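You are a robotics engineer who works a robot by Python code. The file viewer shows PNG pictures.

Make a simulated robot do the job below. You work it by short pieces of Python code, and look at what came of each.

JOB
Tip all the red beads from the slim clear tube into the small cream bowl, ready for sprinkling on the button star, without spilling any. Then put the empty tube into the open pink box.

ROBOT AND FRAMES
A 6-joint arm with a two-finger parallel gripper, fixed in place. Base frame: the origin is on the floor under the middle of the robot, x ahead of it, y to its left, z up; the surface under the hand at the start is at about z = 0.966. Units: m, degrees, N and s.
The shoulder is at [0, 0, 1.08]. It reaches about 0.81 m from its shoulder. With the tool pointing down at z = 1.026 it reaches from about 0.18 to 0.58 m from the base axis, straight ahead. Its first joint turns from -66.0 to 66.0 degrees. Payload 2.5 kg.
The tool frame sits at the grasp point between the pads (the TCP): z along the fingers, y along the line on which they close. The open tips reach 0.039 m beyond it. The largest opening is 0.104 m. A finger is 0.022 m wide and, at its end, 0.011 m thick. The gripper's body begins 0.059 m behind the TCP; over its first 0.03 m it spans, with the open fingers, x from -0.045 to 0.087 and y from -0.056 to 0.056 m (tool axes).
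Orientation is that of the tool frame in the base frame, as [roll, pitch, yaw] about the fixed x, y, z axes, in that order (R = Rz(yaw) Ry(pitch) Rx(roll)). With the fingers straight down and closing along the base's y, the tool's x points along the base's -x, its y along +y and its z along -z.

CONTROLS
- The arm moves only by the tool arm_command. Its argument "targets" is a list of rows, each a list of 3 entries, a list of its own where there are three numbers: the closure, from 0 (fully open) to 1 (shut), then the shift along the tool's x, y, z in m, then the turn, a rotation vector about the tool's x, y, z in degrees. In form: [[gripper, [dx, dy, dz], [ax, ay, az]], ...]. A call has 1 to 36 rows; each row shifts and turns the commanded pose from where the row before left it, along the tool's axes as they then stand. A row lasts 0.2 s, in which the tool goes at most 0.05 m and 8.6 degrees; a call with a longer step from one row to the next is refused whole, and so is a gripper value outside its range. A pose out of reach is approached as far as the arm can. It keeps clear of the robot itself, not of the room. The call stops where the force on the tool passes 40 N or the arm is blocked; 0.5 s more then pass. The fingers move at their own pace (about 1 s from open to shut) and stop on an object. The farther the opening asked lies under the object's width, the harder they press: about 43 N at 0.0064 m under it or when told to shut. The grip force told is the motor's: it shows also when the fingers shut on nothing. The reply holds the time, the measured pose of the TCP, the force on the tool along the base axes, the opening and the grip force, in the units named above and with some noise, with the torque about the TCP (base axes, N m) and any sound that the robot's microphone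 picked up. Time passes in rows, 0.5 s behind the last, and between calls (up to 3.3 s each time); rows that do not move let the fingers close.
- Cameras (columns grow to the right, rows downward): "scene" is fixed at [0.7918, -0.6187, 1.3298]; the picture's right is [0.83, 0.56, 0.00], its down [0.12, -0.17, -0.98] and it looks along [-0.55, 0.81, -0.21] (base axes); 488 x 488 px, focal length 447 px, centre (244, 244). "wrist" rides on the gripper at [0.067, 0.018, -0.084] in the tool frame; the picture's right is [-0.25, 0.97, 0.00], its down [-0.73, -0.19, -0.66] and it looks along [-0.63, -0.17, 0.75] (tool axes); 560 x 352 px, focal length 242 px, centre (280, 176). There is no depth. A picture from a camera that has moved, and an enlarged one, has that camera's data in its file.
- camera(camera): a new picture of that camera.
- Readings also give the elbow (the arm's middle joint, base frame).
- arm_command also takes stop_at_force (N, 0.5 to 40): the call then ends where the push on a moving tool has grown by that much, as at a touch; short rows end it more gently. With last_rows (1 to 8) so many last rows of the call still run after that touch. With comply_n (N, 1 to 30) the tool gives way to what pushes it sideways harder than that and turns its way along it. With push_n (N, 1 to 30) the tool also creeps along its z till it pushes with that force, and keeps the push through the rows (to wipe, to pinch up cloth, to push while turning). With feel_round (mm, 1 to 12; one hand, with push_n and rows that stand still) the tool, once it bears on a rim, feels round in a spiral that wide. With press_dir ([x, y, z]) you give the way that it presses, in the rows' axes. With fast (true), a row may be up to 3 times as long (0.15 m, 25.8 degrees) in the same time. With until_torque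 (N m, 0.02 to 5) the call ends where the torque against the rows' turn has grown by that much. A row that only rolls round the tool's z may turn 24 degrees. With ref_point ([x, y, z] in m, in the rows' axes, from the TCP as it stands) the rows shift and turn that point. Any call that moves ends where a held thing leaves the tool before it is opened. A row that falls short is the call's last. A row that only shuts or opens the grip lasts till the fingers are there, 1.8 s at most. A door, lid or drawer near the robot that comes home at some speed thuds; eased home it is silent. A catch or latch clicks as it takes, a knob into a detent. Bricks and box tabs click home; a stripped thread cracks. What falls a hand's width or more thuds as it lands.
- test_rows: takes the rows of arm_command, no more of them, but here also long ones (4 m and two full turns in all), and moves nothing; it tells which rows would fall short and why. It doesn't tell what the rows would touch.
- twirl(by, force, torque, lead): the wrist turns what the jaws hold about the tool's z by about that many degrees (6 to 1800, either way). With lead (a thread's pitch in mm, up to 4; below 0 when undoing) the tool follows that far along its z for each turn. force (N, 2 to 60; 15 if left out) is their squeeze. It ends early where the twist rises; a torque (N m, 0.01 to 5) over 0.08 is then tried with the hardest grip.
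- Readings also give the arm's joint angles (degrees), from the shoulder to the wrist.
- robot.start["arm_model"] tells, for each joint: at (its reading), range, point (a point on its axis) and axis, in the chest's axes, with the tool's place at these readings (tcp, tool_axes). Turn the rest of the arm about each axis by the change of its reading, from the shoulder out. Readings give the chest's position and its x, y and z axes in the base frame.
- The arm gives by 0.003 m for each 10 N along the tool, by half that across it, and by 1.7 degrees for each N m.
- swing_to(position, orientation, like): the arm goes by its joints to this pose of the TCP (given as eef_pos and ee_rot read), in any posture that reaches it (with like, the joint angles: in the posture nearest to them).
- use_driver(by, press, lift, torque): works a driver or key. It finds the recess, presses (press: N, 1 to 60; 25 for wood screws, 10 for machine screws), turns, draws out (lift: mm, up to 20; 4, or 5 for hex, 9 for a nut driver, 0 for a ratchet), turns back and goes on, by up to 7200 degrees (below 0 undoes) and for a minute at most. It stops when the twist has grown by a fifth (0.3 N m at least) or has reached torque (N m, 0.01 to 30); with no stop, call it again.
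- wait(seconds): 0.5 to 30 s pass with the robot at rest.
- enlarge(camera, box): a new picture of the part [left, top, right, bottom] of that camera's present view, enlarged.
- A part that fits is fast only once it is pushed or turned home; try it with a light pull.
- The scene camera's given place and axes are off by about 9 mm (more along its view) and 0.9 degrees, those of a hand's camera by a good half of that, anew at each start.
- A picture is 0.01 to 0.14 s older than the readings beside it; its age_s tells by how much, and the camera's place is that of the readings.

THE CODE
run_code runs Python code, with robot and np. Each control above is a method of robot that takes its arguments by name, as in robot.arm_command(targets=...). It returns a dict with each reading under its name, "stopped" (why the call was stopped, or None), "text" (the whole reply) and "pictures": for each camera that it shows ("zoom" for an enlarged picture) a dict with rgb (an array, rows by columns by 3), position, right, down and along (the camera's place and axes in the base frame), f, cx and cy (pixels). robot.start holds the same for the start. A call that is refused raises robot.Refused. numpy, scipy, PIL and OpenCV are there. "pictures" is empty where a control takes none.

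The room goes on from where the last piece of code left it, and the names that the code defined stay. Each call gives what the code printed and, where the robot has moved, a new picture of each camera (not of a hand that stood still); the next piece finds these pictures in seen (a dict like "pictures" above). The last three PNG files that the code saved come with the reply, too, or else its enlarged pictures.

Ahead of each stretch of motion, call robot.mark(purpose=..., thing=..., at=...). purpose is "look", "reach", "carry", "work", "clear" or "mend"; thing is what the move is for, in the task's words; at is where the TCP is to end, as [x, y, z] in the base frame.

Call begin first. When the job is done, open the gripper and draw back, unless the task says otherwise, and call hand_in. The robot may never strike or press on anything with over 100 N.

Request:
begin()

```text
The code runs in /workdir/runs/start0.
time_s: 0.0
eef_pos: [0.3552, 0.0249, 1.2551]
ee_rot: [179.9, 0.0, 180.0]
contact_force: [-0.3, 0.5, 0.0]
wrist_torque: [0.02, 0.0, -0.01]
opening: 0.1042
grip_force: 0.1
joint angles: [-4.0, 11.5, 0.0, 70.3, -41.7, 121.5, -37.7]
elbow: [0.093, 0.0085, 1.3977]
chest position: [0.0003, 0.0004, 1.0806]
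chest axes: [[1.0, -0.0002, 0.0], [0.0002, 1.0, 0.0], [0.0, 0.0, 1.0]]
at 0 s; pictures: scene, wrist
```

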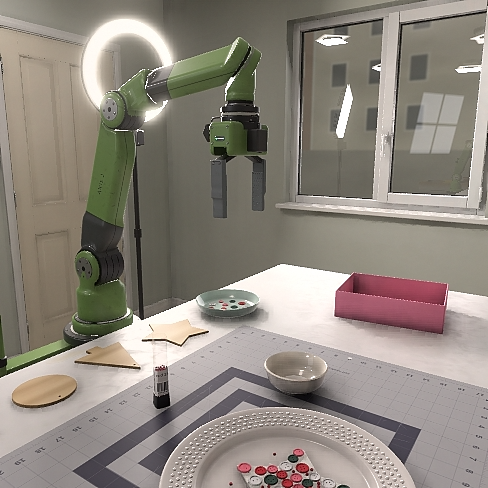

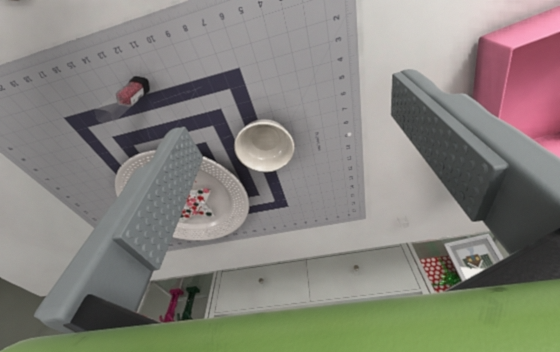

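```python
print(robot.start.keys())
print(robot.start['arm_model'])
for k,p in robot.start['pictures'].items():
    print(k,{a:b for a,b in p.items() if a!='rgb'})
z1=robot.enlarge(camera='scene',box=[120,330,205,415])
z2=robot.enlarge(camera='wrist',box=[80,60,170,135])
z3=robot.enlarge(camera='scene',box=[245,325,345,425])
print(z1['text'])
for z in (z1,z2,z3):
    p=z['pictures']['zoom'];print({a:b for a,b in p.items() if a!='rgb'},p['rgb'].shape)
```

```text
dict_keys(['stopped', 'text', 'time_s', 'eef_pos', 'ee_rot', 'contact_force', 'wrist_torque', 'opening', 'grip_force', 'joint angles', 'elbow', 'chest position', 'chest axes', 'pictures', 'arm_model'])
{'at': [-4.0, 11.47, 0.0, 70.3, -41.69, 121.54, -37.75], 'range': [[-64.0, 64.0], [-84.0, 118.0], [0.0, 0.0], [2.0, 147.0], [-164.0, 164.0], [-164.0, 164.0], [-172.0, 172.0]], 'point': [[0.0, 0.0, -0.115], [0.0, 0.0, 0.0], [0.0196, 0.0014, 0.097], [0.0922, 0.0064, 0.318], [0.1736, 0.0121, 0.3574], [0.3549, 0.0248, 0.3837], [0.3549, 0.0249, 0.3197]], 'axis': [[0.0, 0.0, -1.0], [-0.0698, 0.9976, 0.0], [0.0, 0.0, 0.0], [-0.0698, 0.9976, 0.0], [0.9873, 0.0691, 0.1431], [0.5309, 0.6853, -0.4984], [0.0009, 0.0018, -1.0]], 'slides': [False, False, False, False, False, False, False], 'tcp': [0.3551, 0.0252, 0.1752], 'tool_axes': [[-1.0, 0.0005, -0.0009], [0.0005, 1.0, 0.0018], [0.0009, 0.0018, -1.0]]}
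scene {'position': array([ 0.7918, -0.6187,  1.3298]), 'right': array([0.8283, 0.5603, 0.    ]), 'down': array([ 0.1161, -0.1716, -0.9783]), 'along': array([-0.5482,  0.8103, -0.2072]), 'f': 446.6, 'cx': 244.0, 'cy': 244.0, 'age_s': 0.047}
wrist {'position': array([0.2881, 0.042 , 1.3378]), 'right': array([2.534e-01, 9.673e-01, 9.000e-04]), 'down': array([ 0.7293, -0.1916,  0.6569]), 'along': array([ 0.6356, -0.1658, -0.7541]), 'f': 242.2, 'cx': 280.0, 'cy': 176.0, 'age_s': 0.028}
5.74 times; it has an f, cx and cy of its own
{'position': array([ 0.7918, -0.6187,  1.3298]), 'right': array([0.8283, 0.5603, 0.    ]), 'down': array([ 0.1161, -0.1716, -0.9783]), 'along': array([-0.5482,  0.8103, -0.2072]), 'f': 2564.3, 'cx': 711.9, 'cy': -493.7, 'age_s': 0.047} (488, 488, 3)
{'position': array([0.2881, 0.042 , 1.3378]), 'right': array([2.534e-01, 9.673e-01, 9.000e-04]), 'down': array([ 0.7293, -0.1916,  0.6569]), 'along': array([ 0.6356, -0.1658, -0.7541]), 'f': 1137.0, 'cx': 1007.5, 'cy': 544.4, 'age_s': 0.028} (352, 560, 3)
{'position': array([ 0.7918, -0.6187,  1.3298]), 'right': array([0.8283, 0.5603, 0.    ]), 'down': array([ 0.1161, -0.1716, -0.9783]), 'along': array([-0.5482,  0.8103, -0.2072]), 'f': 2179.6, 'cx': -4.9, 'cy': -395.3, 'age_s': 0.047} (488, 488, 3)
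at 0 s; pictures: 002_zoom.png, 003_zoom.png, 004_zoom.png
```

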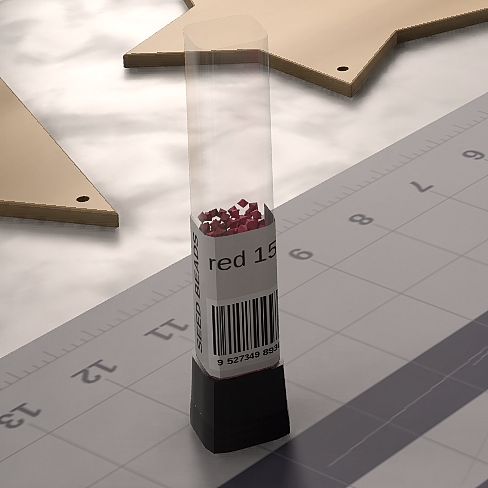

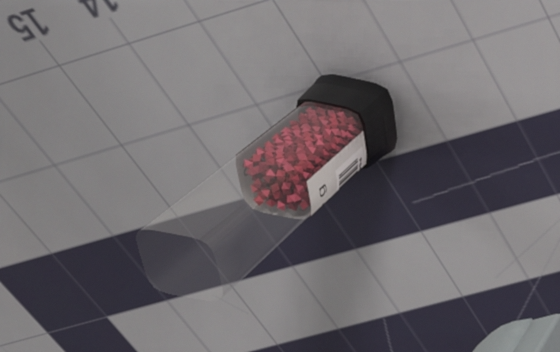

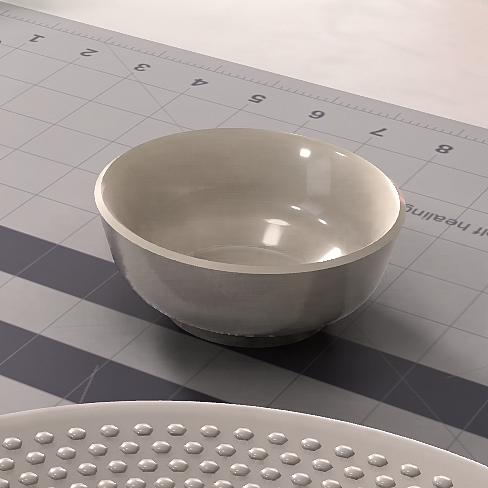

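```python
from PIL import Image
z4=robot.enlarge(camera='wrist',box=[215,110,315,180])
z5=robot.enlarge(camera='scene',box=[325,240,455,370])
z6=robot.enlarge(camera='scene',box=[175,100,305,230])
for z in (z4,z5,z6):
    p=z['pictures']['zoom'];print({a:b for a,b in p.items() if a in('f','cx','cy')},p['rgb'].shape)
```

```text
{'f': 1218.2, 'cx': 355.4, 'cy': 331.9} (352, 560, 3)
{'f': 1676.6, 'cx': -304.1, 'cy': 15.0} (488, 488, 3)
{'f': 1676.6, 'cx': 259.0, 'cy': 540.6} (488, 488, 3)
at 0 s; pictures: 005_zoom.png, 006_zoom.png, 007_zoom.png
```

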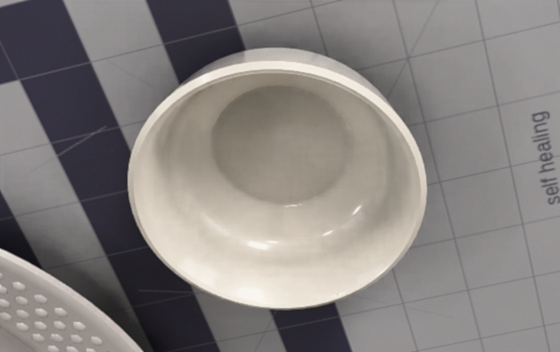

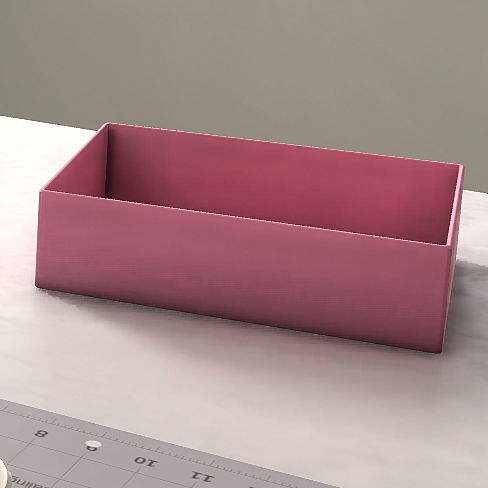

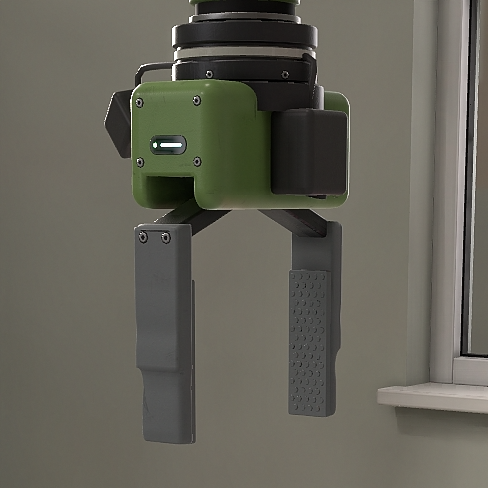

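```python
from scipy.spatial.transform import Rotation as Rot
def ray(p,u,v):
    d=p['along']+p['right']*(u-p['cx'])/p['f']+p['down']*(v-p['cy'])/p['f']
    return np.array(p['position']),d/np.linalg.norm(d)
def onz(p,u,v,z):
    o,d=ray(p,u,v);return o+d*(z-o[2])/d[2]
def tri(*rs):
    A=np.zeros((3,3));b=np.zeros(3)
    for o,d in rs:
        M=np.eye(3)-np.outer(d,d);A+=M;b+=M@o
    x=np.linalg.solve(A,b)
    return x,[np.linalg.norm((np.eye(3)-np.outer(d,d))@(x-o)) for o,d in rs]
def proj(p,X):
    d=np.array(X)-p['position'];a=d@p['along']
    return np.array([p['cx']+p['f']*(d@p['right'])/a,p['cy']+p['f']*(d@p['down'])/a])
np.set_printoptions(precision=4,suppress=True)
Z=lambda z:z['pictures']['zoom']
print('tube top',tri(ray(Z(z1),225,33),ray(Z(z2),180,264)))
print('bead top',tri(ray(Z(z1),232,217),ray(Z(z2),275,183)))
print('tube base',tri(ray(Z(z1),240,436),ray(Z(z2),357,112)))
print('base on z',onz(Z(z1),240,436,.966),onz(Z(z2),357,112,.966))
print('bowl rim',tri(ray(Z(z3),250,199),ray(Z(z4),277,184)))
for z in (0.963,0.966,0.97):
  print('box',z,[onz(Z(z5),*q,z) for q in [(35,287),(442,352)]])
print('mat hole',tri(ray(Z(z5),93,444),ray(robot.start['pictures']['wrist'],348.5,134)))
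for s in(-1,1):
  for sx in (-1,1):
    for t in (0.052,0.063):
      print(s,sx,t,proj(Z(z6),[.3552+sx*.011,.0249+s*t,1.2551-.039]))
```

```text
tube top (array([ 0.3652, -0.1975,  1.0728]), [np.float64(0.0020351285412836227), np.float64(0.00203512854128373)])
bead top (array([ 0.3649, -0.1971,  1.0237]), [np.float64(0.0022725262000593003), np.float64(0.0022725262000592)])
tube base (array([ 0.366 , -0.1993,  0.9649]), [np.float64(0.001774977707117137), np.float64(0.0017749777071170794)])
base on z [ 0.3654 -0.2011  0.966 ] [ 0.367  -0.1973  0.966 ]
bowl rim (array([ 0.5011, -0.0415,  1.0008]), [np.float64(0.001489867999529556), np.float64(0.0014898679995295602)])
box 0.963 [array([0.4291, 0.2793, 0.963 ]), array([0.6499, 0.3124, 0.963 ])]
box 0.966 [array([0.4321, 0.2719, 0.966 ]), array([0.651 , 0.3048, 0.966 ])]
box 0.97 [array([0.436 , 0.2621, 0.97  ]), array([0.6526, 0.2946, 0.97  ])]
mat hole (array([0.5355, 0.1013, 0.965 ]), [np.float64(0.00207059085530212), np.float64(0.0020705908553019774)])
-1 -1 0.052 [171.0065 445.9328]
-1 -1 0.063 [155.9702 449.0718]
-1 1 0.052 [211.0621 450.1986]
-1 1 0.063 [196.2674 453.4419]
1 -1 0.052 [297.2563 419.5767]
1 -1 0.063 [309.131  417.0977]
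1 1 0.052 [335.0537 423.0169]
1 1 0.063 [346.6948 420.4649]
at 0 s; pictures: none, as the robot has not moved
```

```python
import cv2
print('foot scene',[onz(Z(z1),*q,.965) for q in [(191,432),(211,453),(216,454),(286,442),(290,438)]])
print('foot wrist',[onz(Z(z2),*q,.965) for q in [(320,76),(332,74),(380,85),(391,94),(398,140),(394,150)]])
print('top wrist',[onz(Z(z2),*q,1.0728) for q in [(137,236),(147,228),(200,238),(213,250),(224,292),(215,301),(165,293),(150,280)]])
for z in (1.015,1.02,1.025):
    print('box rim',z,[onz(Z(z5),*q,z) for q in [(39,191),(451,248),(464,164),(107,122)]])
def save(p,name,k=2,gain=None):
    a=p['rgb'] if isinstance(p,dict) else p
    a=cv2.resize(np.array(a,dtype=np.uint8),None,fx=k,fy=k,interpolation=cv2.INTER_CUBIC)
    if gain: a=np.clip((a.astype(float)-gain[0])*255/(gain[1]-gain[0]),0,255).astype(np.uint8)
    Image.fromarray(a).save(name)
save(Z(z2),'a.png',2,(10,170)); save(Z(z1),'b.png',2)
z7=robot.enlarge(camera='wrist',box=[380,0,560,180]); save(Z(z7),'c.png',2);print({a:b for a,b in Z(z7).items() if a in('f','cx','cy')})
```

```text
foot scene [array([ 0.3527, -0.2056,  0.965 ]), array([ 0.3636, -0.2095,  0.965 ]), array([ 0.365 , -0.2091,  0.965 ]), array([ 0.3758, -0.1954,  0.965 ]), array([ 0.3754, -0.1935,  0.965 ])]
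foot wrist [array([ 0.3543, -0.2023,  0.965 ]), array([ 0.3547, -0.1982,  0.965 ]), array([ 0.3616, -0.1854,  0.965 ]), array([ 0.365 , -0.1837,  0.965 ]), array([ 0.3788, -0.1905,  0.965 ]), array([ 0.3814, -0.1937,  0.965 ])]
top wrist [array([ 0.3573, -0.2007,  1.0728]), array([ 0.3562, -0.1967,  1.0728]), array([ 0.3618, -0.1859,  1.0728]), array([ 0.3654, -0.185 ,  1.0728]), array([ 0.3761, -0.1904,  1.0728]), array([ 0.3777, -0.1945,  1.0728]), array([ 0.3725, -0.2054,  1.0728]), array([ 0.3684, -0.2064,  1.0728])]
box rim 1.015 [array([0.4195, 0.3026, 1.015 ]), array([0.6459, 0.3343, 1.015 ]), array([0.6223, 0.5069, 1.015 ]), array([0.3975, 0.4749, 1.015 ])]
box rim 1.02 [array([0.4254, 0.288 , 1.02  ]), array([0.6482, 0.3191, 1.02  ]), array([0.625, 0.489, 1.02 ]), array([0.4038, 0.4576, 1.02  ])]
box rim 1.025 [array([0.4313, 0.2733, 1.025 ]), array([0.6506, 0.304 , 1.025 ]), array([0.6276, 0.4711, 1.025 ]), array([0.4101, 0.4402, 1.025 ])]
{'f': 473.7, 'cx': 12.4, 'cy': 344.2}
at 0 s; pictures: a.png, b.png, c.png
```

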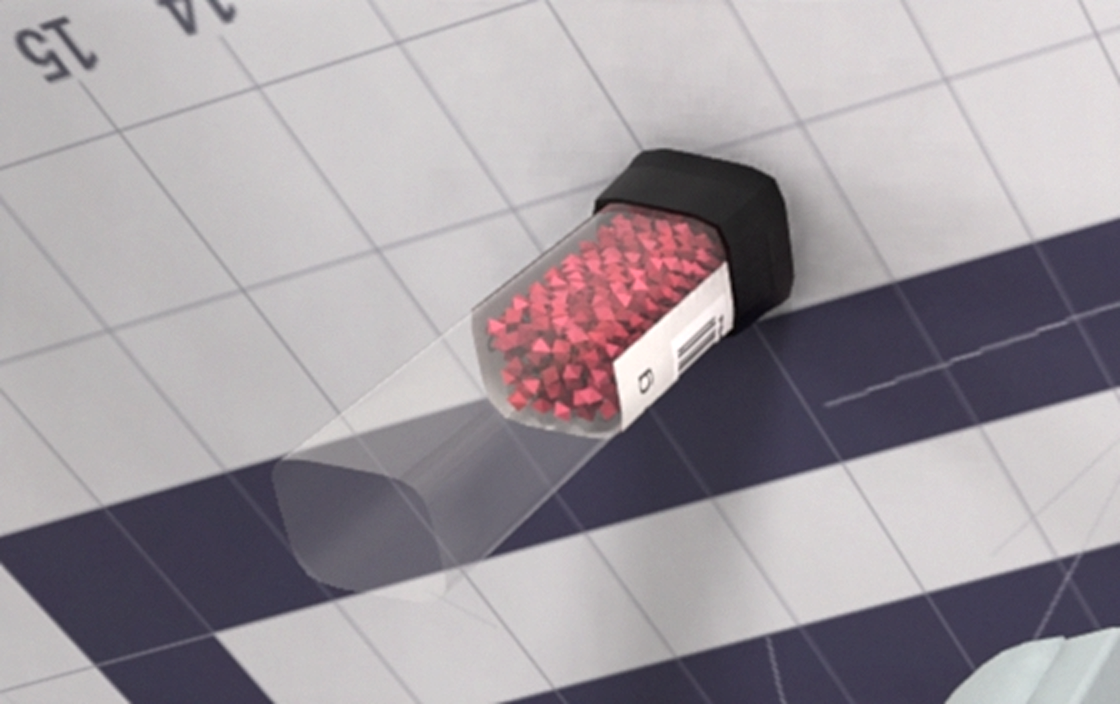

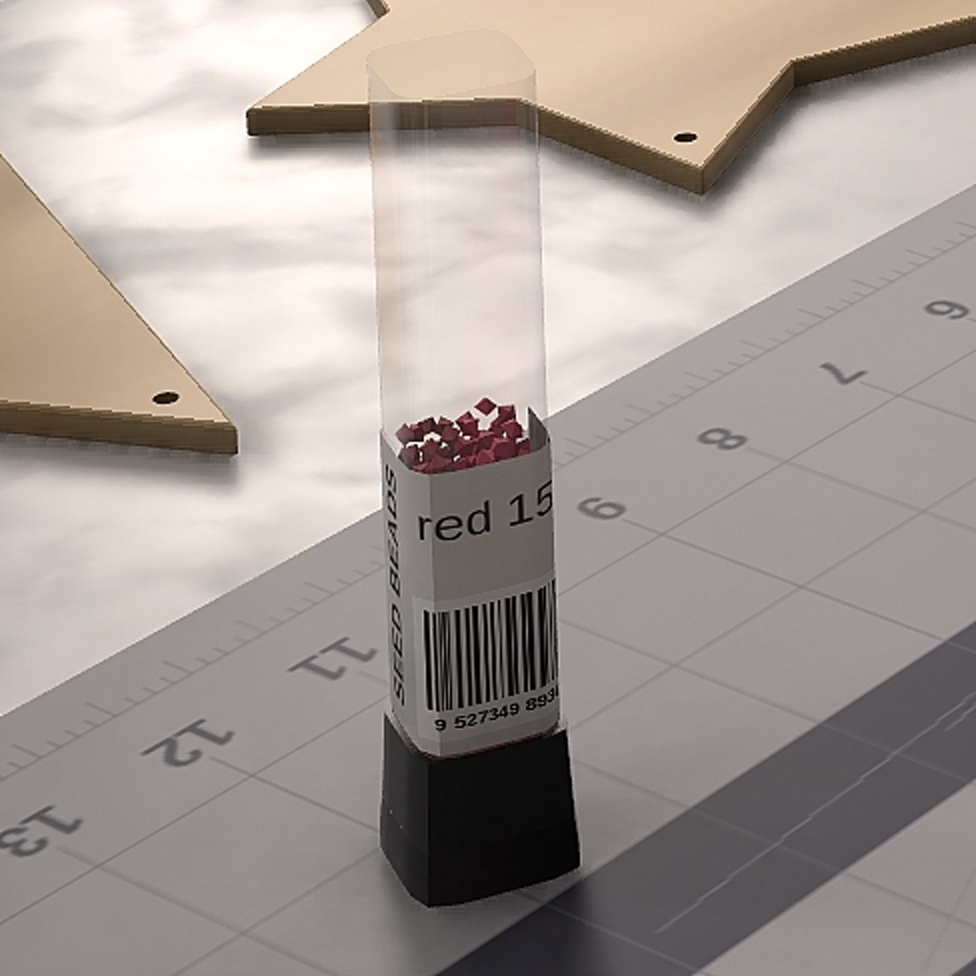

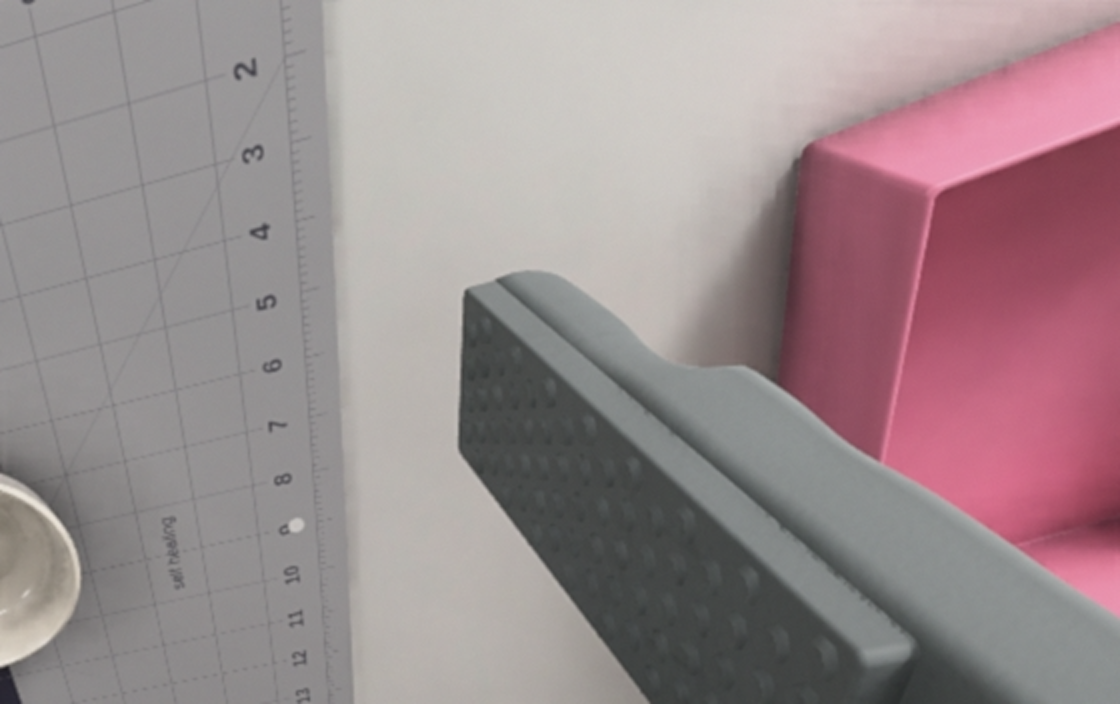

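```python
from scipy.optimize import least_squares
from scipy.spatial.transform import Slerp
am=robot.start['arm_model'];CH=np.array([0,0,1.08])
def fk(q):
    R=np.eye(3);t=np.zeros(3);pts=[]
    for i in range(7):
        a=np.array(am['axis'][i]);p=np.array(am['point'][i])
        pts.append(R@p+t+CH)
        if np.linalg.norm(a)<.5: continue
        Ri=Rot.from_rotvec(a/np.linalg.norm(a)*np.radians(q[i]-am['at'][i])).as_matrix()
        t=R@(p-Ri@p)+t;R=R@Ri
    return R@np.array(am['tcp'])+t+CH,R@np.array(am['tool_axes']).T,pts
def ik(P,R,q0):
    def f(q):
        p,r,_=fk(q);return np.r_[(p-P)*5,Rot.from_matrix(r@R.T).as_rotvec(),q[2]*.01]
    s=least_squares(f,q0);return s.x,np.linalg.norm(s.fun)
def Rhp(h,p):
    h=np.radians(h);p=np.radians(p);H=np.array([np.cos(h),np.sin(h),0]);U=np.array([0,0,1.])
    z=np.cos(p)*H-np.sin(p)*U;x=np.sin(p)*H+np.cos(p)*U
    return np.c_[x,np.cross(z,x),z]
def pose(r): return np.array(r['eef_pos']),Rot.from_euler('xyz',r['ee_rot'],degrees=True).as_matrix()
def rows_from(P,R,path):
    rows=[]
    for g,p,r in path:
        rows.append([float(g),(R.T@(p-P)).tolist(),np.degrees(Rot.from_matrix(R.T@r).as_rotvec()).tolist()]);P,R=p,r
    return rows
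def mx(rows): return len(rows),max(np.linalg.norm(r[1]) for r in rows),max(np.linalg.norm(r[2]) for r in rows)
P0,R0=pose(robot.start)
w0=robot.start['pictures']['wrist']
for s in (-1,1):
    for sx in(1,-1): print(s,sx,proj(w0,P0+R0@[sx*.011,s*.052,.039]),2*proj(Z(z7),P0+R0@[sx*.011,s*.052,.039]))
print('box corner top',tri(ray(Z(z5),39,191),ray(Z(z7),931/2,190/2)),'bottom',tri(ray(Z(z5),35,287),ray(Z(z7),806/2,146/2)))
T=np.array([.3655,-.198,1.014]);Rg=Rhp(-118,15)
q=np.array(am['at'])
lip=np.array([.0595,0,.019])
for n,P,R in [('pre',T-Rg[:,2]*.075,Rg),('g',T-Rg[:,2]*.025,Rg)]+[(f'pour{th}',np.array([.51,-.036,1.005])-Rhp(-145,15+th)@lip,Rhp(-145,15+th)) for th in (60,90,120,140)]+[('box',np.array([.515,.36,1.01]),Rhp(-145,105))]:
    q,e=ik(P,R,q);print(n,P,q.round(1),round(e,4),fk(q)[2][5])
z8=robot.enlarge(camera='wrist',box=[130,110,230,180]);print({a:b for a,b in Z(z8).items() if a in('f','cx','cy')})
z9=robot.enlarge(camera='wrist',box=[365,60,465,130]);print({a:b for a,b in Z(z9).items() if a in('f','cx','cy')})
z10=robot.enlarge(camera='scene',box=[198,145,280,227]);print({a:b for a,b in Z(z10).items() if a in('f','cx','cy')})
save(Z(z8),'a.png');save(Z(z9),'b.png');save(Z(z10),'c.png',2,(20,150))
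```

```text
-1 1 [188.1919 130.9154] [-334.3207  512.0451]
-1 -1 [205.4156 160.4484] [-266.9478  627.5677]
1 1 [375.495   85.0069] [398.3424 332.4676]
1 -1 [375.6049 123.0626] [398.7721 481.3278]
box corner top (array([0.4279, 0.2866, 1.0224]), [np.float64(0.0023903935064375787), np.float64(0.002390393506437765)]) bottom (array([0.4281, 0.2867, 0.9618]), [np.float64(0.0024231522273407175), np.float64(0.0024231522273408437)])
pre [ 0.3995 -0.134   1.0334] [  -5.1   53.6    0.    80.1 -100.9  127.2  -83.5] 0.0 [0.4941 0.0437 1.0874]
g [ 0.3768 -0.1767  1.0205] [ -0.1  51.7   0.   88.  -98.4 117.6 -74.5] 0.0 [0.4714 0.0011 1.0744]
pour60 [ 0.5611 -0.0002  1.008 ] [ -3.   72.9  -0.   10.5 -59.4 135.9 -84.9] 0.0621 [0.5878 0.0303 1.2092]
pour90 [ 0.5531 -0.0059  1.0388] [  4.1  43.2   0.   65.7  -8.5  70.3 -63.1] 0.0 [ 0.5089 -0.0369  1.2401]
pour120 [ 0.5335 -0.0196  1.0605] [  14.2   31.     0.    96.    50.6   43.4 -106.6] 0.0 [ 0.4127 -0.1042  1.2079]
pour140 [ 0.5165 -0.0315  1.067 ] [  21.1   31.5    0.   109.2   83.8   58.1 -152. ] 0.0 [ 0.3617 -0.1399  1.155 ]
box [0.515 0.36  1.01 ] [ -34.9   61.4    0.    34.9  203.3  -81.3 -156.8] 0.0 [0.4708 0.3289 1.2114]
{'f': 1218.2, 'cx': 782.9, 'cy': 331.9}
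{'f': 1218.2, 'cx': -398.9, 'cy': 583.3}
{'f': 2658.1, 'cx': 273.8, 'cy': 589.2}
at 0 s; pictures: a.png, b.png, c.png
```

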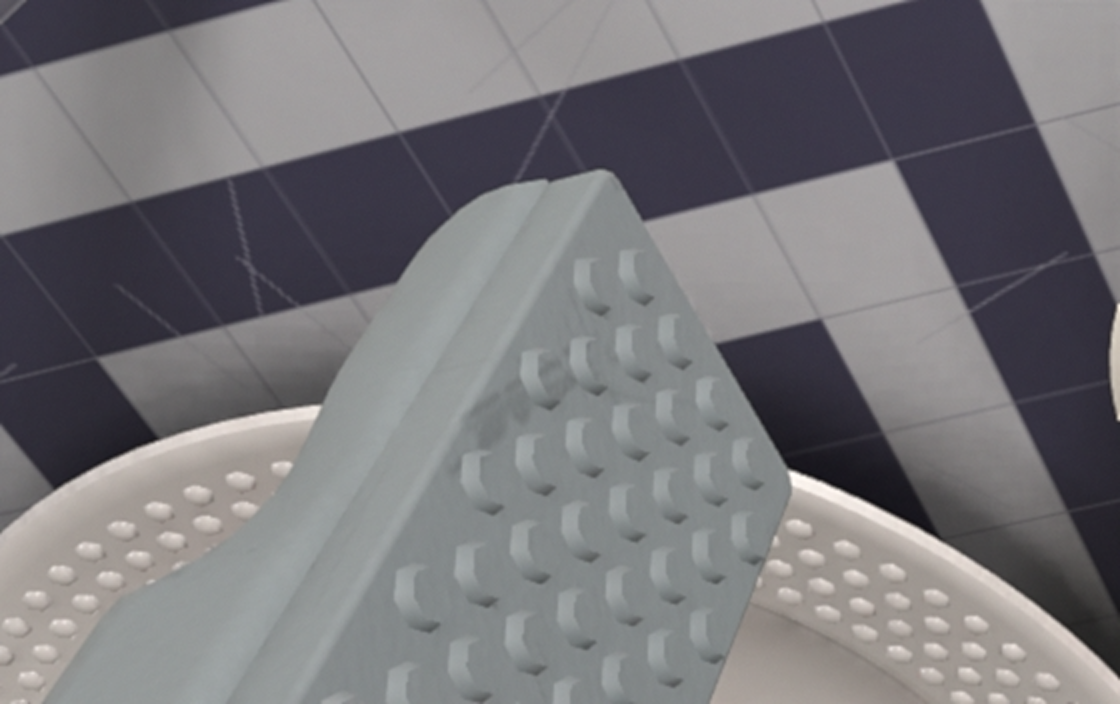

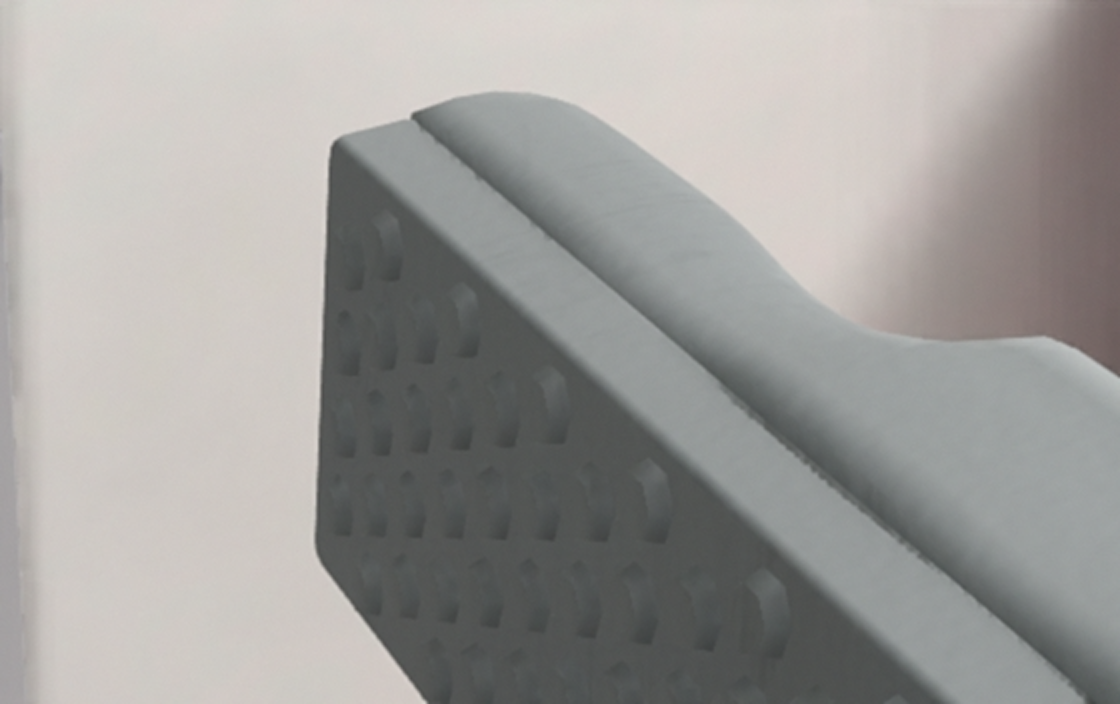

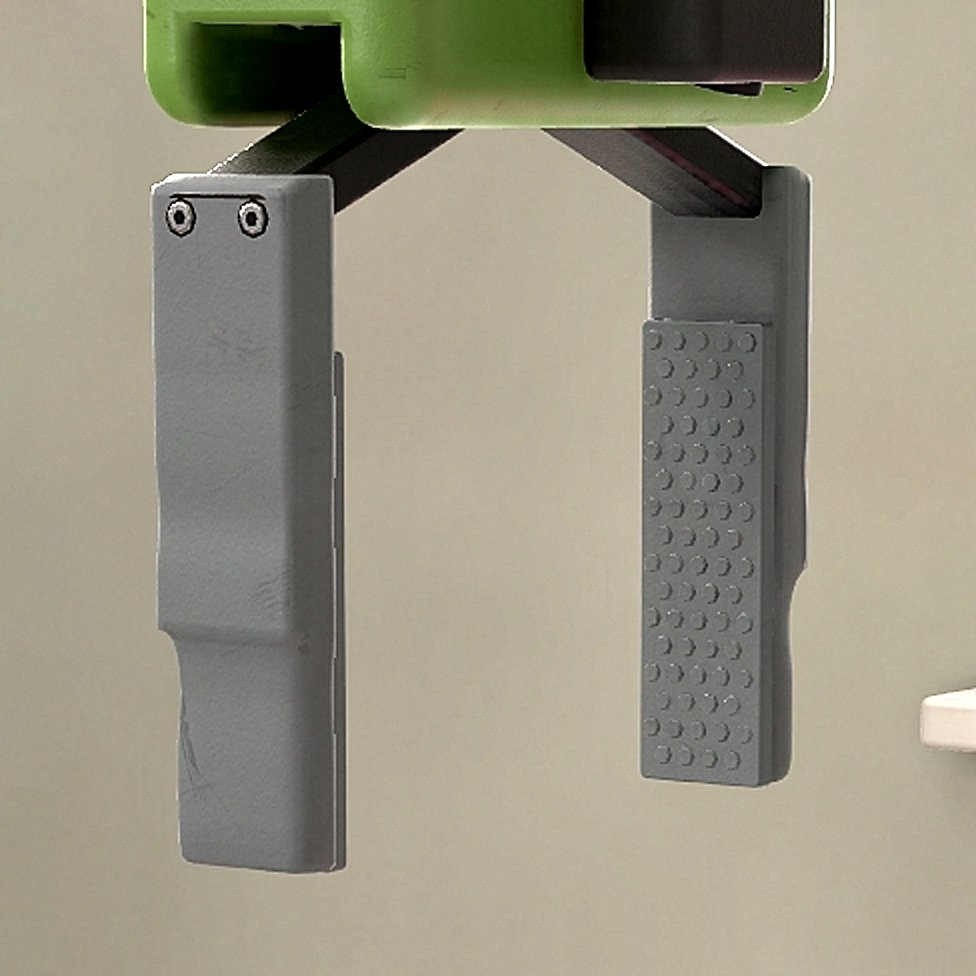

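```python
def mosaic(cam,k=4,box=None):
    base=robot.camera(camera=cam);b=base['pictures'][cam];H,W=b['rgb'].shape[:2]
    if box is None: box=[0,0,W,H]
    out=np.zeros((int((box[3]-box[1])*k),int((box[2]-box[0])*k),3),np.uint8)
    m=dict(b);m['f']=b['f']*k;m['cx']=(b['cx']-box[0])*k;m['cy']=(b['cy']-box[1])*k
    w,h=W//k,H//k
    for y in range(box[1],box[3],h):
        for x in range(box[0],box[2],w):
            x0=min(x,W-w);y0=min(y,H-h)
            p=Z(robot.enlarge(camera=cam,box=[x0,y0,x0+w,y0+h]))
            s=m['f']/p['f'];M=np.array([[s,0,m['cx']-s*p['cx']],[0,s,m['cy']-s*p['cy']]])
            a=cv2.warpAffine(np.array(p['rgb'],dtype=np.uint8),M,out.shape[1::-1],borderMode=cv2.BORDER_REPLICATE)
            mk=cv2.warpAffine(np.ones((H,W),np.uint8),M,out.shape[1::-1],flags=cv2.INTER_NEAREST)>0
            out[mk]=a[mk]
    m['rgb']=out;return m
W0=mosaic('wrist');S0=mosaic('scene',4,[0,244,488,488])
def ortho(p,z,x0,x1,y0,y1,res=.0005):
    xs=np.arange(x0,x1,res);ys=np.arange(y0,y1,res)
    Y,X=np.meshgrid(ys,xs);d=np.stack([X,Y,np.full_like(X,z)],-1)-p['position'];a=d@p['along']
    return cv2.remap(p['rgb'],(p['cx']-.5+p['f']*(d@p['right'])/a).astype(np.float32),(p['cy']-.5+p['f']*(d@p['down'])/a).astype(np.float32),cv2.INTER_LINEAR)
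save(ortho(W0,.966,.25,.75,-.4,.15),'a.png',1);save(ortho(S0,.966,.25,.75,-.4,.15),'b.png',1);save(S0,'c.png',1)
```

```text
at 0 s; pictures: a.png, b.png, c.png
```

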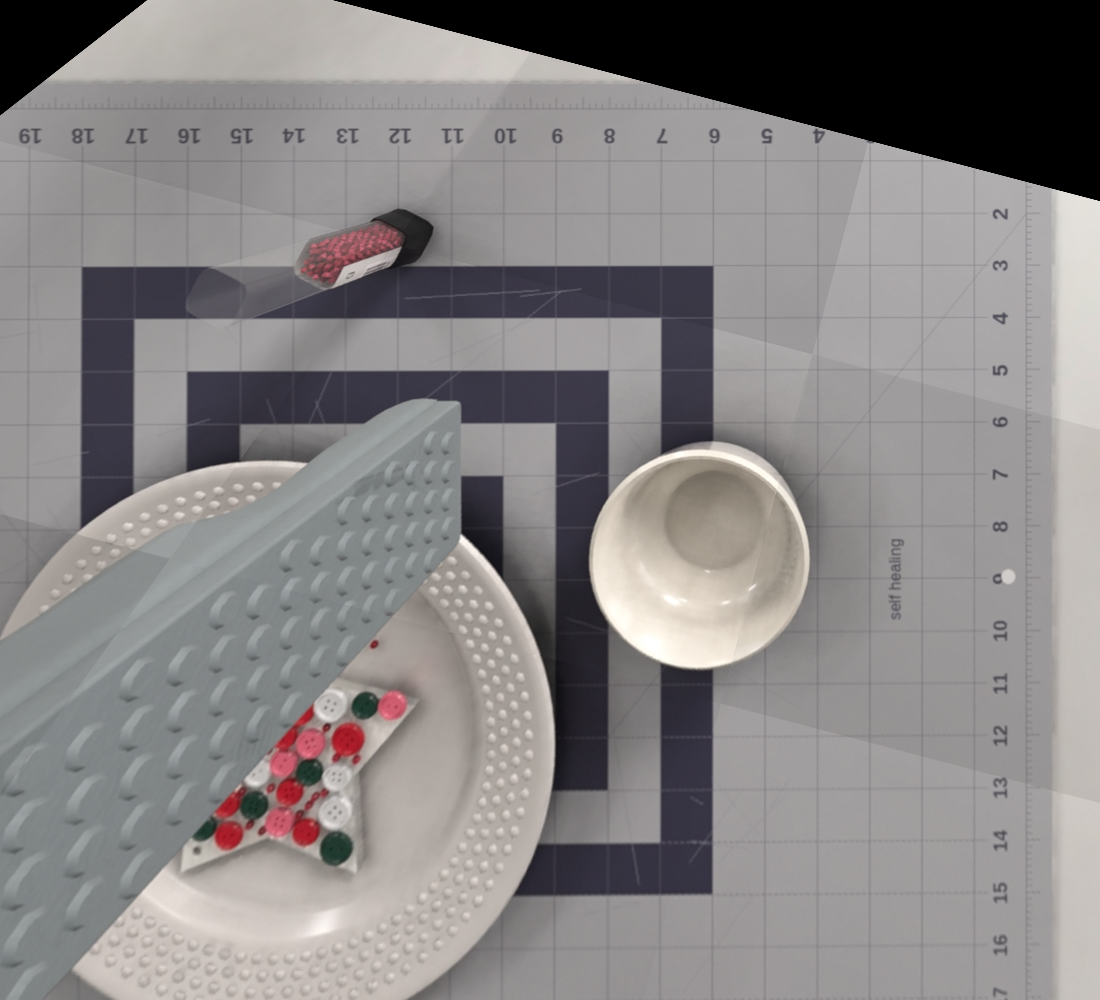

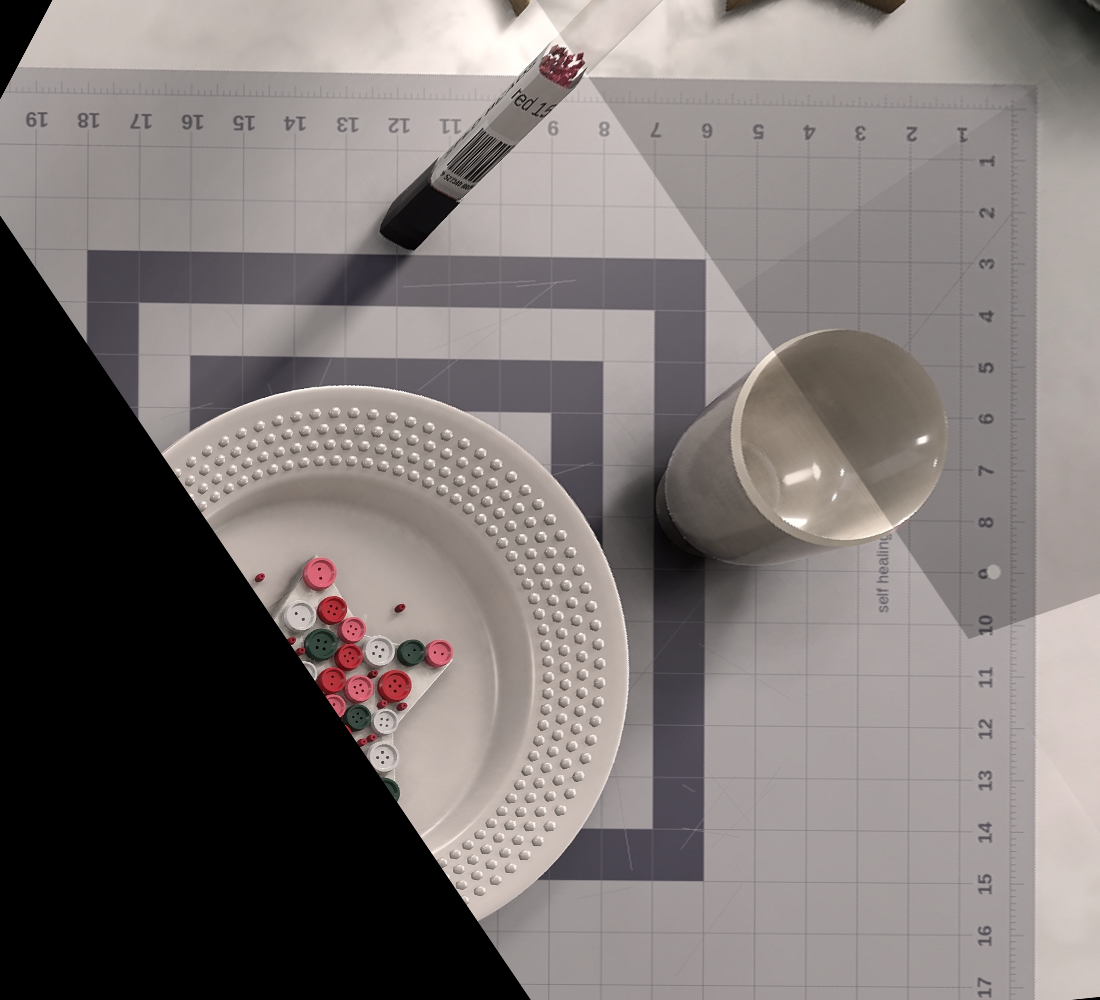

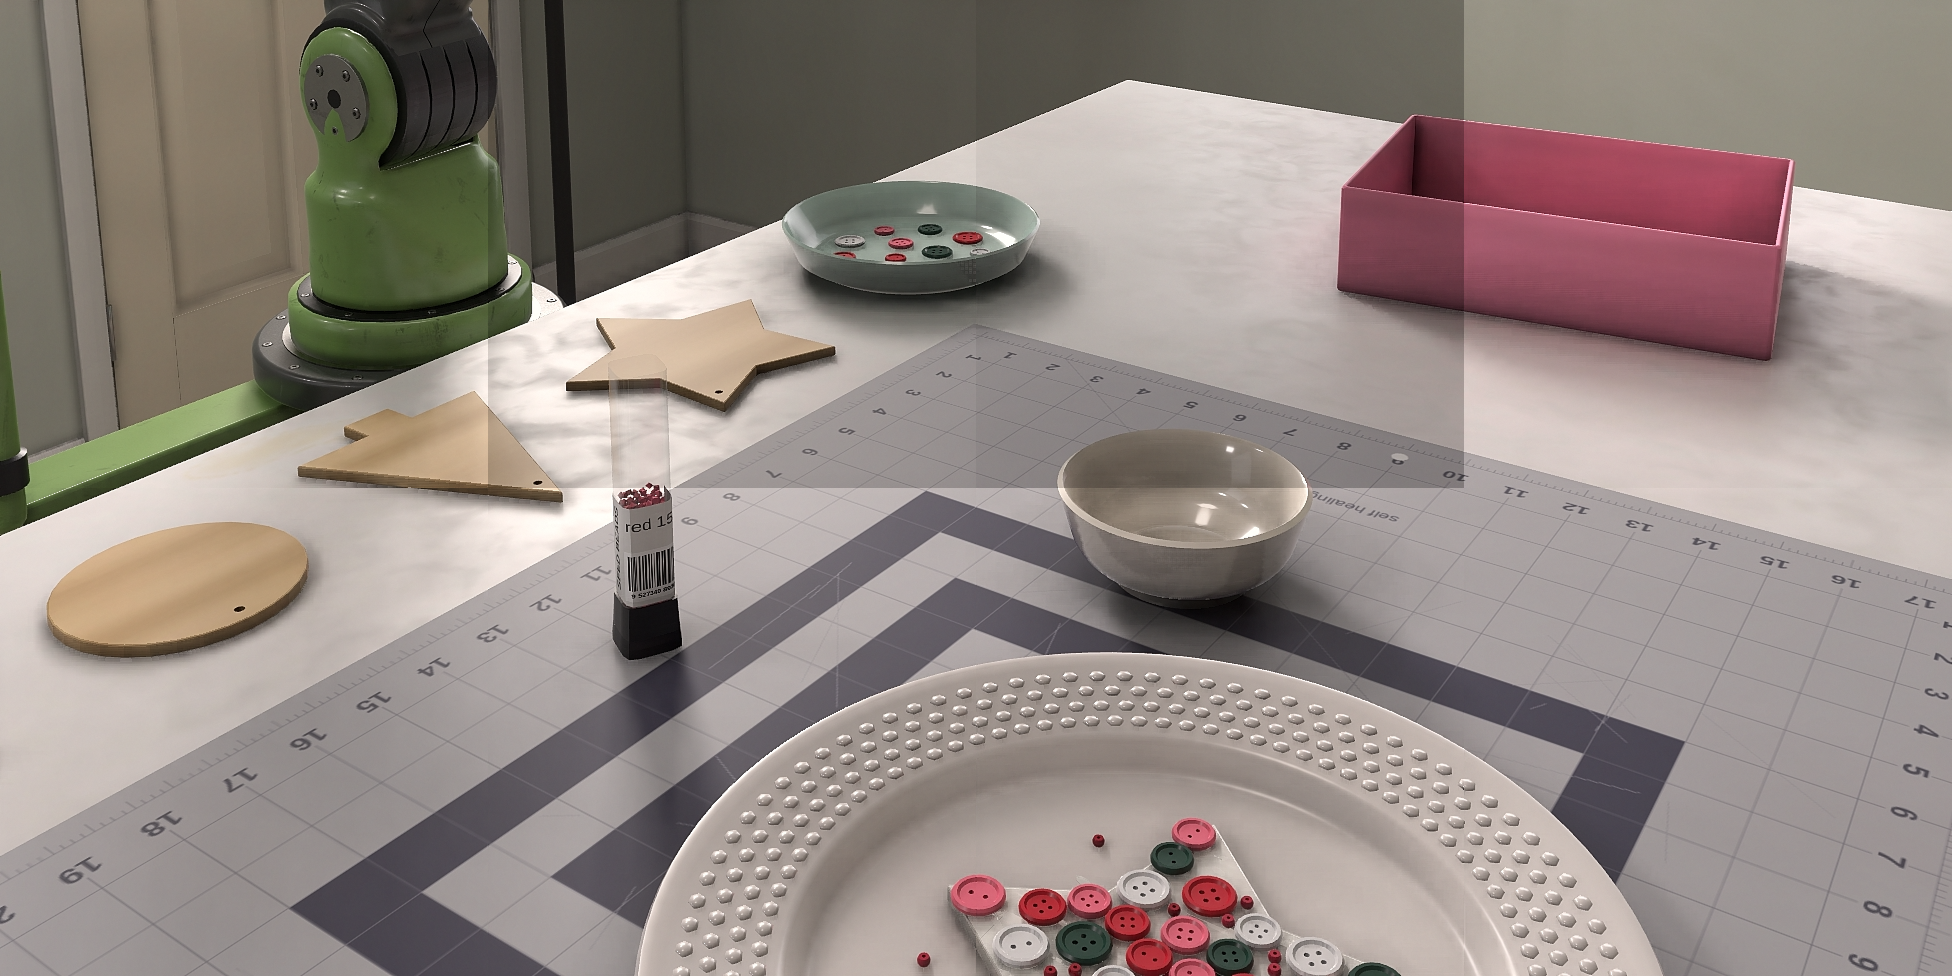

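```python
def o2px(p,u,v,z=.966,x0=.25,y0=-.4,res=.0005): return proj(p,[x0+v*res,y0+u*res,z])
obs=[] # (cam, pic, kind, data, px, sigma in rad)
for (i,j),uv in {(3,18):(82,267),(4,17):(134.5,319),(5,16):(187.5,371.5),(3,6):(713.5,266),(4,7):(661,318),(5,8):(608.5,370.5),(6,9):(556,423),(15,6):(712.5,894),(14,7):(660,842)}.items():
    obs.append(('w',W0,'mat',(i,j),o2px(W0,*uv),.001))
for (i,j),uv in {(3,18):(87.5,250),(4,17):(139,302.5),(5,16):(190.5,355.5),(3,6):(706,260),(4,7):(654,310.5),(5,8):(603,361.5),(6,9):(551,412.5),(15,6):(703.5,881),(14,7):(652.5,829)}.items():
    obs.append(('s',S0,'mat',(i,j),o2px(S0,*uv),.0005))
tp=lambda x,y,z=.039:P0+R0@np.array([x,y,z])
for p,X,uv in [(Z(z8),tp(.011,-.052),(608,165)),(Z(z8),tp(-.011,-.052),(795,483)),(Z(z9),tp(.011,.052),(331,138)),(Z(z9),tp(-.011,.052),(316,557))]:
    obs.append(('w',p,'pt',X,np.array(uv)/2,.006))
for X,uv in [(tp(.011,.052),(641,779)),(tp(-.011,.052),(759,787)),(tp(-.011,-.052),(346,870))]:
    obs.append(('s',Z(z10),'pt',X,np.array(uv)/2,.001))
def corr(p,c):
    B=np.c_[p['right'],p['down'],p['along']];m=dict(p)
    m['position']=p['position']+B@c[:3];B=B@Rot.from_rotvec(c[3:6]).as_matrix()
    m['right'],m['down'],m['along']=B.T;return m
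def matpt(x,i,j):
    a=x[15];s=x[16];return np.array([x[12]+s*((i-3)*np.cos(a)+(j-6)*np.sin(a)),x[13]+s*((i-3)*np.sin(a)-(j-6)*np.cos(a)),x[14]])
def resid(x):
    r=[]
    for c,p,k,d,px,sg in obs:
        m=corr(p,x[:6] if c=='w' else x[6:12]);X=matpt(x,*d) if k=='mat' else d
        r+=list((proj(m,X)-px)/p['f']/sg)
    r+=list(x[:3]/[.004,.004,.008])+list(x[3:6]/.008)+list(x[6:9]/[.007,.007,.014])+list(x[9:12]/.014)+[(x[14]-.966)/.004,(x[16]-.0254)/.001]
    return np.array(r)
def solve():
    global cal
    s=least_squares(resid,np.r_[np.zeros(12),.383,-.044,.966,0,.0254],x_scale=.01);cal=s.x
    print(cal,'\nsd',np.sqrt(np.diag(np.linalg.inv(s.jac.T@s.jac))),'\nres',s.fun.round(1))
solve()
cw=lambda p:corr(p,cal[:6]);cs=lambda p:corr(p,cal[6:12])
def report():
    print('tube top',tri(ray(cs(Z(z1)),225.5,33),ray(cw(Z(z2)),180,264)))
    print('bead top',tri(ray(cs(Z(z1)),232.5,219),ray(cw(Z(z2)),275,183)))
    print('tube base',tri(ray(cs(Z(z1)),240,432),ray(cw(Z(z2)),357,114)))
    print('bowl rim',tri(ray(cs(S0),*o2px(S0,839,437.5)),ray(cw(W0),*o2px(W0,699.5,559.5))))
    print('box corner top',tri(ray(cs(Z(z5)),39,191),ray(cw(Z(z7)),931/2,190/2)),'bottom',tri(ray(cs(Z(z5)),35,287),ray(cw(Z(z7)),806/2,146/2)))
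report()
```

```text
[-0.0033  0.001   0.0119  0.0031  0.002   0.0054  0.0086  0.0076  0.0155
  0.0074 -0.0036 -0.0034  0.3864 -0.0441  0.9694 -0.003   0.0253] 
sd [0.0006 0.0006 0.0008 0.0025 0.0032 0.0034 0.0034 0.0013 0.006  0.0014
 0.0043 0.0016 0.0009 0.001  0.0019 0.0043 0.0002] 
res [-0.3 -0.5  0.4 -0.1  0.  -0.  -0.4 -0.2 -0.1  0.3 -0.1  0.2 -0.1  0.2
  0.3  0.1  0.4  0.  -0.2 -0.1  0.3  0.1  0.  -0.  -0.4 -0.   0.5 -0.2
  0.   0.1  0.5 -0.1  0.2  0.2 -0.5  0.   0.2 -0.3  0.6  0.3 -0.2 -0.3
 -0.3  0.6 -0.9 -0.3 -0.3  0.2  0.7 -0.1 -0.8  0.3  1.5  0.4  0.3  0.7
  1.2  1.1  1.1  0.5 -0.3 -0.2  0.8 -0.1]
tube top (array([ 0.3702, -0.1915,  1.0723]), [np.float64(2.5527286695989226e-05), np.float64(2.55272866960117e-05)])
bead top (array([ 0.3703, -0.1916,  1.0241]), [np.float64(2.7905768110118914e-05), np.float64(2.790576811024722e-05)])
tube base (array([ 0.3714, -0.1932,  0.9683]), [np.float64(0.00025268956427958595), np.float64(0.0002526895642795134)])
bowl rim (array([ 0.5051, -0.0423,  1.0052]), [np.float64(8.371535066155313e-05), np.float64(8.37153506615406e-05)])
box corner top (array([0.4323, 0.2758, 1.0267]), [np.float64(8.632870632233843e-05), np.float64(8.632870632211418e-05)]) bottom (array([0.4325, 0.2761, 0.9682]), [np.float64(0.00015056755493362805), np.float64(0.00015056755493366016)])
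at 0 s; pictures: none, as the robot has not moved
```

```python
T=np.array([.3705,-.192,1.014]);Rg=Rhp(-118,15)
pre=T-Rg[:,2]*.075
def ease(s): return s*s*(3-2*s)
def bez(pts,s):
    pts=[np.array(p,float) for p in pts]
    while len(pts)>1: pts=[a+(b-a)*s for a,b in zip(pts,pts[1:])]
    return pts[0]
N=18;path=[];q=np.array(am['at'])
for i in range(1,N+1):
    s=ease(i/N)
    p=bez([P0,pre-Rg[:,2]*.06+[-.01,0,.07],pre],s);R=Rhp(-180+62*s,90-75*s)
    path.append((.42*s,p,R));q,e=ik(p,R,q);print(p,q.round(0),round(e,4),fk(q)[2][5])
rows=rows_from(P0,R0,path);print(mx(rows))
t=robot.test_rows(targets=rows);print(t['text'])
```

```text
[0.3564 0.0231 1.2527] [ -4.  12.   0.  70. -42. 122. -39.] 0.0 [0.3588 0.0231 1.4612]
[0.3597 0.018  1.2458] [ -3.  14.   0.  69. -43. 124. -42.] 0.0 [0.369  0.0183 1.4541]
[0.3646 0.0101 1.2352] [ -2.  16.   0.  68. -45. 126. -48.] 0.0 [0.3847 0.0117 1.4427]
[0.3707 0.     1.2215] [ -1.  20.   0.  66. -48. 130. -54.] 0.0 [0.4046 0.0046 1.4272]
[ 0.3773 -0.0117  1.2055] [  0.  24.   0.  64. -53. 134. -62.] 0.0 [ 0.4272 -0.0014  1.4077]
[ 0.3841 -0.0245  1.1879] [  1.  28.  -0.  62. -59. 139. -71.] 0.0 [ 0.4508 -0.0053  1.3845]
[ 0.3905 -0.0378  1.1693] [  1.  33.   0.  59. -67. 144. -80.] 0.0 [ 0.4735 -0.0063  1.358 ]
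[ 0.3961 -0.0512  1.1503] [  0.  37.  -0.  58. -75. 148. -89.] 0.0 [ 0.4935 -0.004   1.3286]
[ 0.4008 -0.0642  1.1316] [ -0.  41.   0.  57. -82. 150. -96.] 0.0 [0.5096 0.0011 1.297 ]
[ 0.4043 -0.0766  1.1135] [ -1.  45.  -0.  58. -87. 149. -99.] 0.0 [0.5207 0.0084 1.2642]
[ 0.4066 -0.0879  1.0966] [  -2.   47.    0.   60.  -90.  147. -100.] 0.0 [0.5265 0.0168 1.2312]
[ 0.4078 -0.0981  1.0812] [ -3.  49.  -0.  63. -93. 143. -98.] 0.0 [0.5275 0.0254 1.1991]
[ 0.408  -0.1069  1.0675] [ -4.  51.  -0.  66. -95. 138. -96.] 0.0 [0.5244 0.0331 1.169 ]
[ 0.4075 -0.1143  1.0558] [ -4.  52.  -0.  70. -97. 135. -93.] 0.0 [0.5187 0.0395 1.1422]
[ 0.4066 -0.1202  1.0464] [ -5.  53.   0.  73. -99. 132. -90.] 0.0 [0.5118 0.0443 1.1196]
[ 0.4056 -0.1245  1.0393] [  -5.   54.   -0.   76. -100.  130.  -87.] 0.0 [0.5054 0.0474 1.1023]
[ 0.4048 -0.1271  1.0349] [  -6.   54.    0.   78. -101.  129.  -86.] 0.0 [0.5008 0.0492 1.0913]
[ 0.4045 -0.128   1.0334] [  -6.   54.    0.   78. -102.  129.  -85.] 0.0 [0.4991 0.0497 1.0874]
(18, np.float64(0.023886667454080468), np.float64(8.074082177775251))
every row is in reach
at 0 s; pictures: scene, wrist
```

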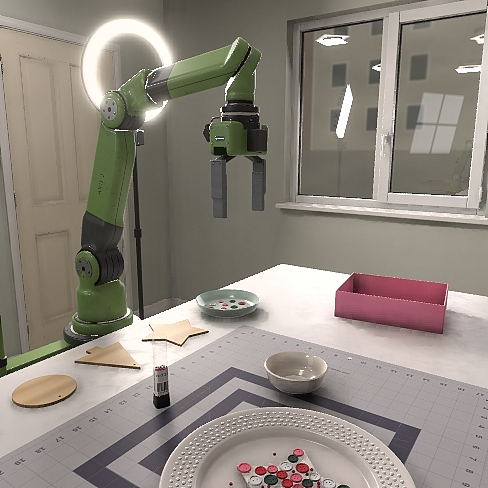

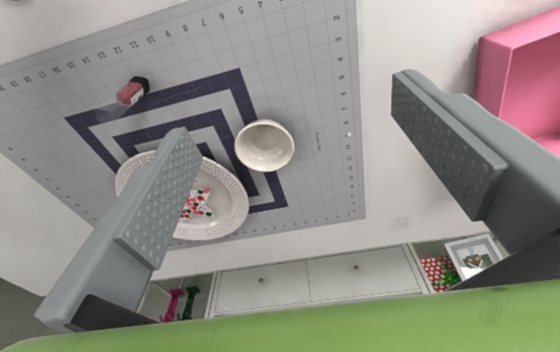

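```python
AL=20;T=np.array([.3705,-.192,1.016]);Rg=Rhp(-118,AL)
pre=T-Rg[:,2]*.075
path=[]
for i in range(1,N+1):
    s=ease(i/N)
    path.append((.42*s,bez([P0,pre-Rg[:,2]*.06+[-.01,0,.07],pre],s),Rhp(-180+62*s,90-(90-AL)*s)))
rows=rows_from(P0,R0,path);print(mx(rows))
robot.mark(purpose='reach',thing='slim clear tube',at=(T-Rg[:,2]*.025).tolist())
r=robot.arm_command(targets=rows);print(r['text']);print(pre,Rot.from_matrix(Rg).as_euler('xyz',degrees=True))
```

```text
(18, np.float64(0.023182110053289604), np.float64(7.7589168790327205))
time_s: 3.9
eef_pos: [0.4046, -0.1303, 1.0415]
ee_rot: [180.0, -69.7, -118.1]
contact_force: [-0.3, 0.7, 0.0]
wrist_torque: [-0.01, -0.02, -0.02]
opening: 0.0615
grip_force: 0.1
joint angles: [-5.0, 50.9, 0.0, 79.1, -96.1, 123.9, -83.8]
elbow: [0.2733, 0.026, 1.265]
joints allow a turn about the tool's z of: [250.0, -80.0]
chest position: [0.0003, 0.0004, 1.0806]
chest axes: [[1.0, 0.0, 0.0], [0.0, 1.0, 0.0], [0.0, 0.0, 1.0]]
[ 0.4036 -0.1298  1.0417] [ 180.  -70. -118.]
at 4 s; pictures: scene, wrist
```

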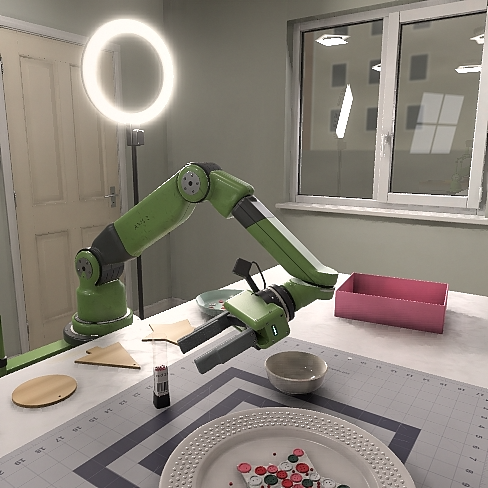

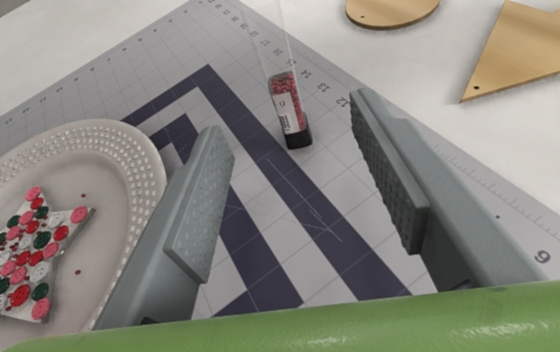

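```python
W1=mosaic('wrist');c=robot.camera(camera='wrist');print(c['text'],c.keys())
za=robot.enlarge(camera='scene',box=[140,300,250,410])
save(ortho(cw(W1),.969,.25,.6,-.5,-.1),'a.png',1)
save(W1['rgb'][0:800,700:1700],'b.png',1);save(Z(za),'c.png')
print({a:b for a,b in W1.items() if a!='rgb'})
```

```text
taken dict_keys(['stopped', 'text', 'taken', 'pictures'])
{'position': array([ 0.4134, -0.0738,  1.1329]), 'right': array([-0.813 ,  0.5318, -0.2371]), 'down': array([ 0.5765,  0.6779, -0.4563]), 'along': array([-0.0819, -0.5076, -0.8577]), 'f': 968.8, 'cx': 1120.0, 'cy': 704.0, 'age_s': 0.039}
at 4 s; pictures: a.png, b.png, c.png
```

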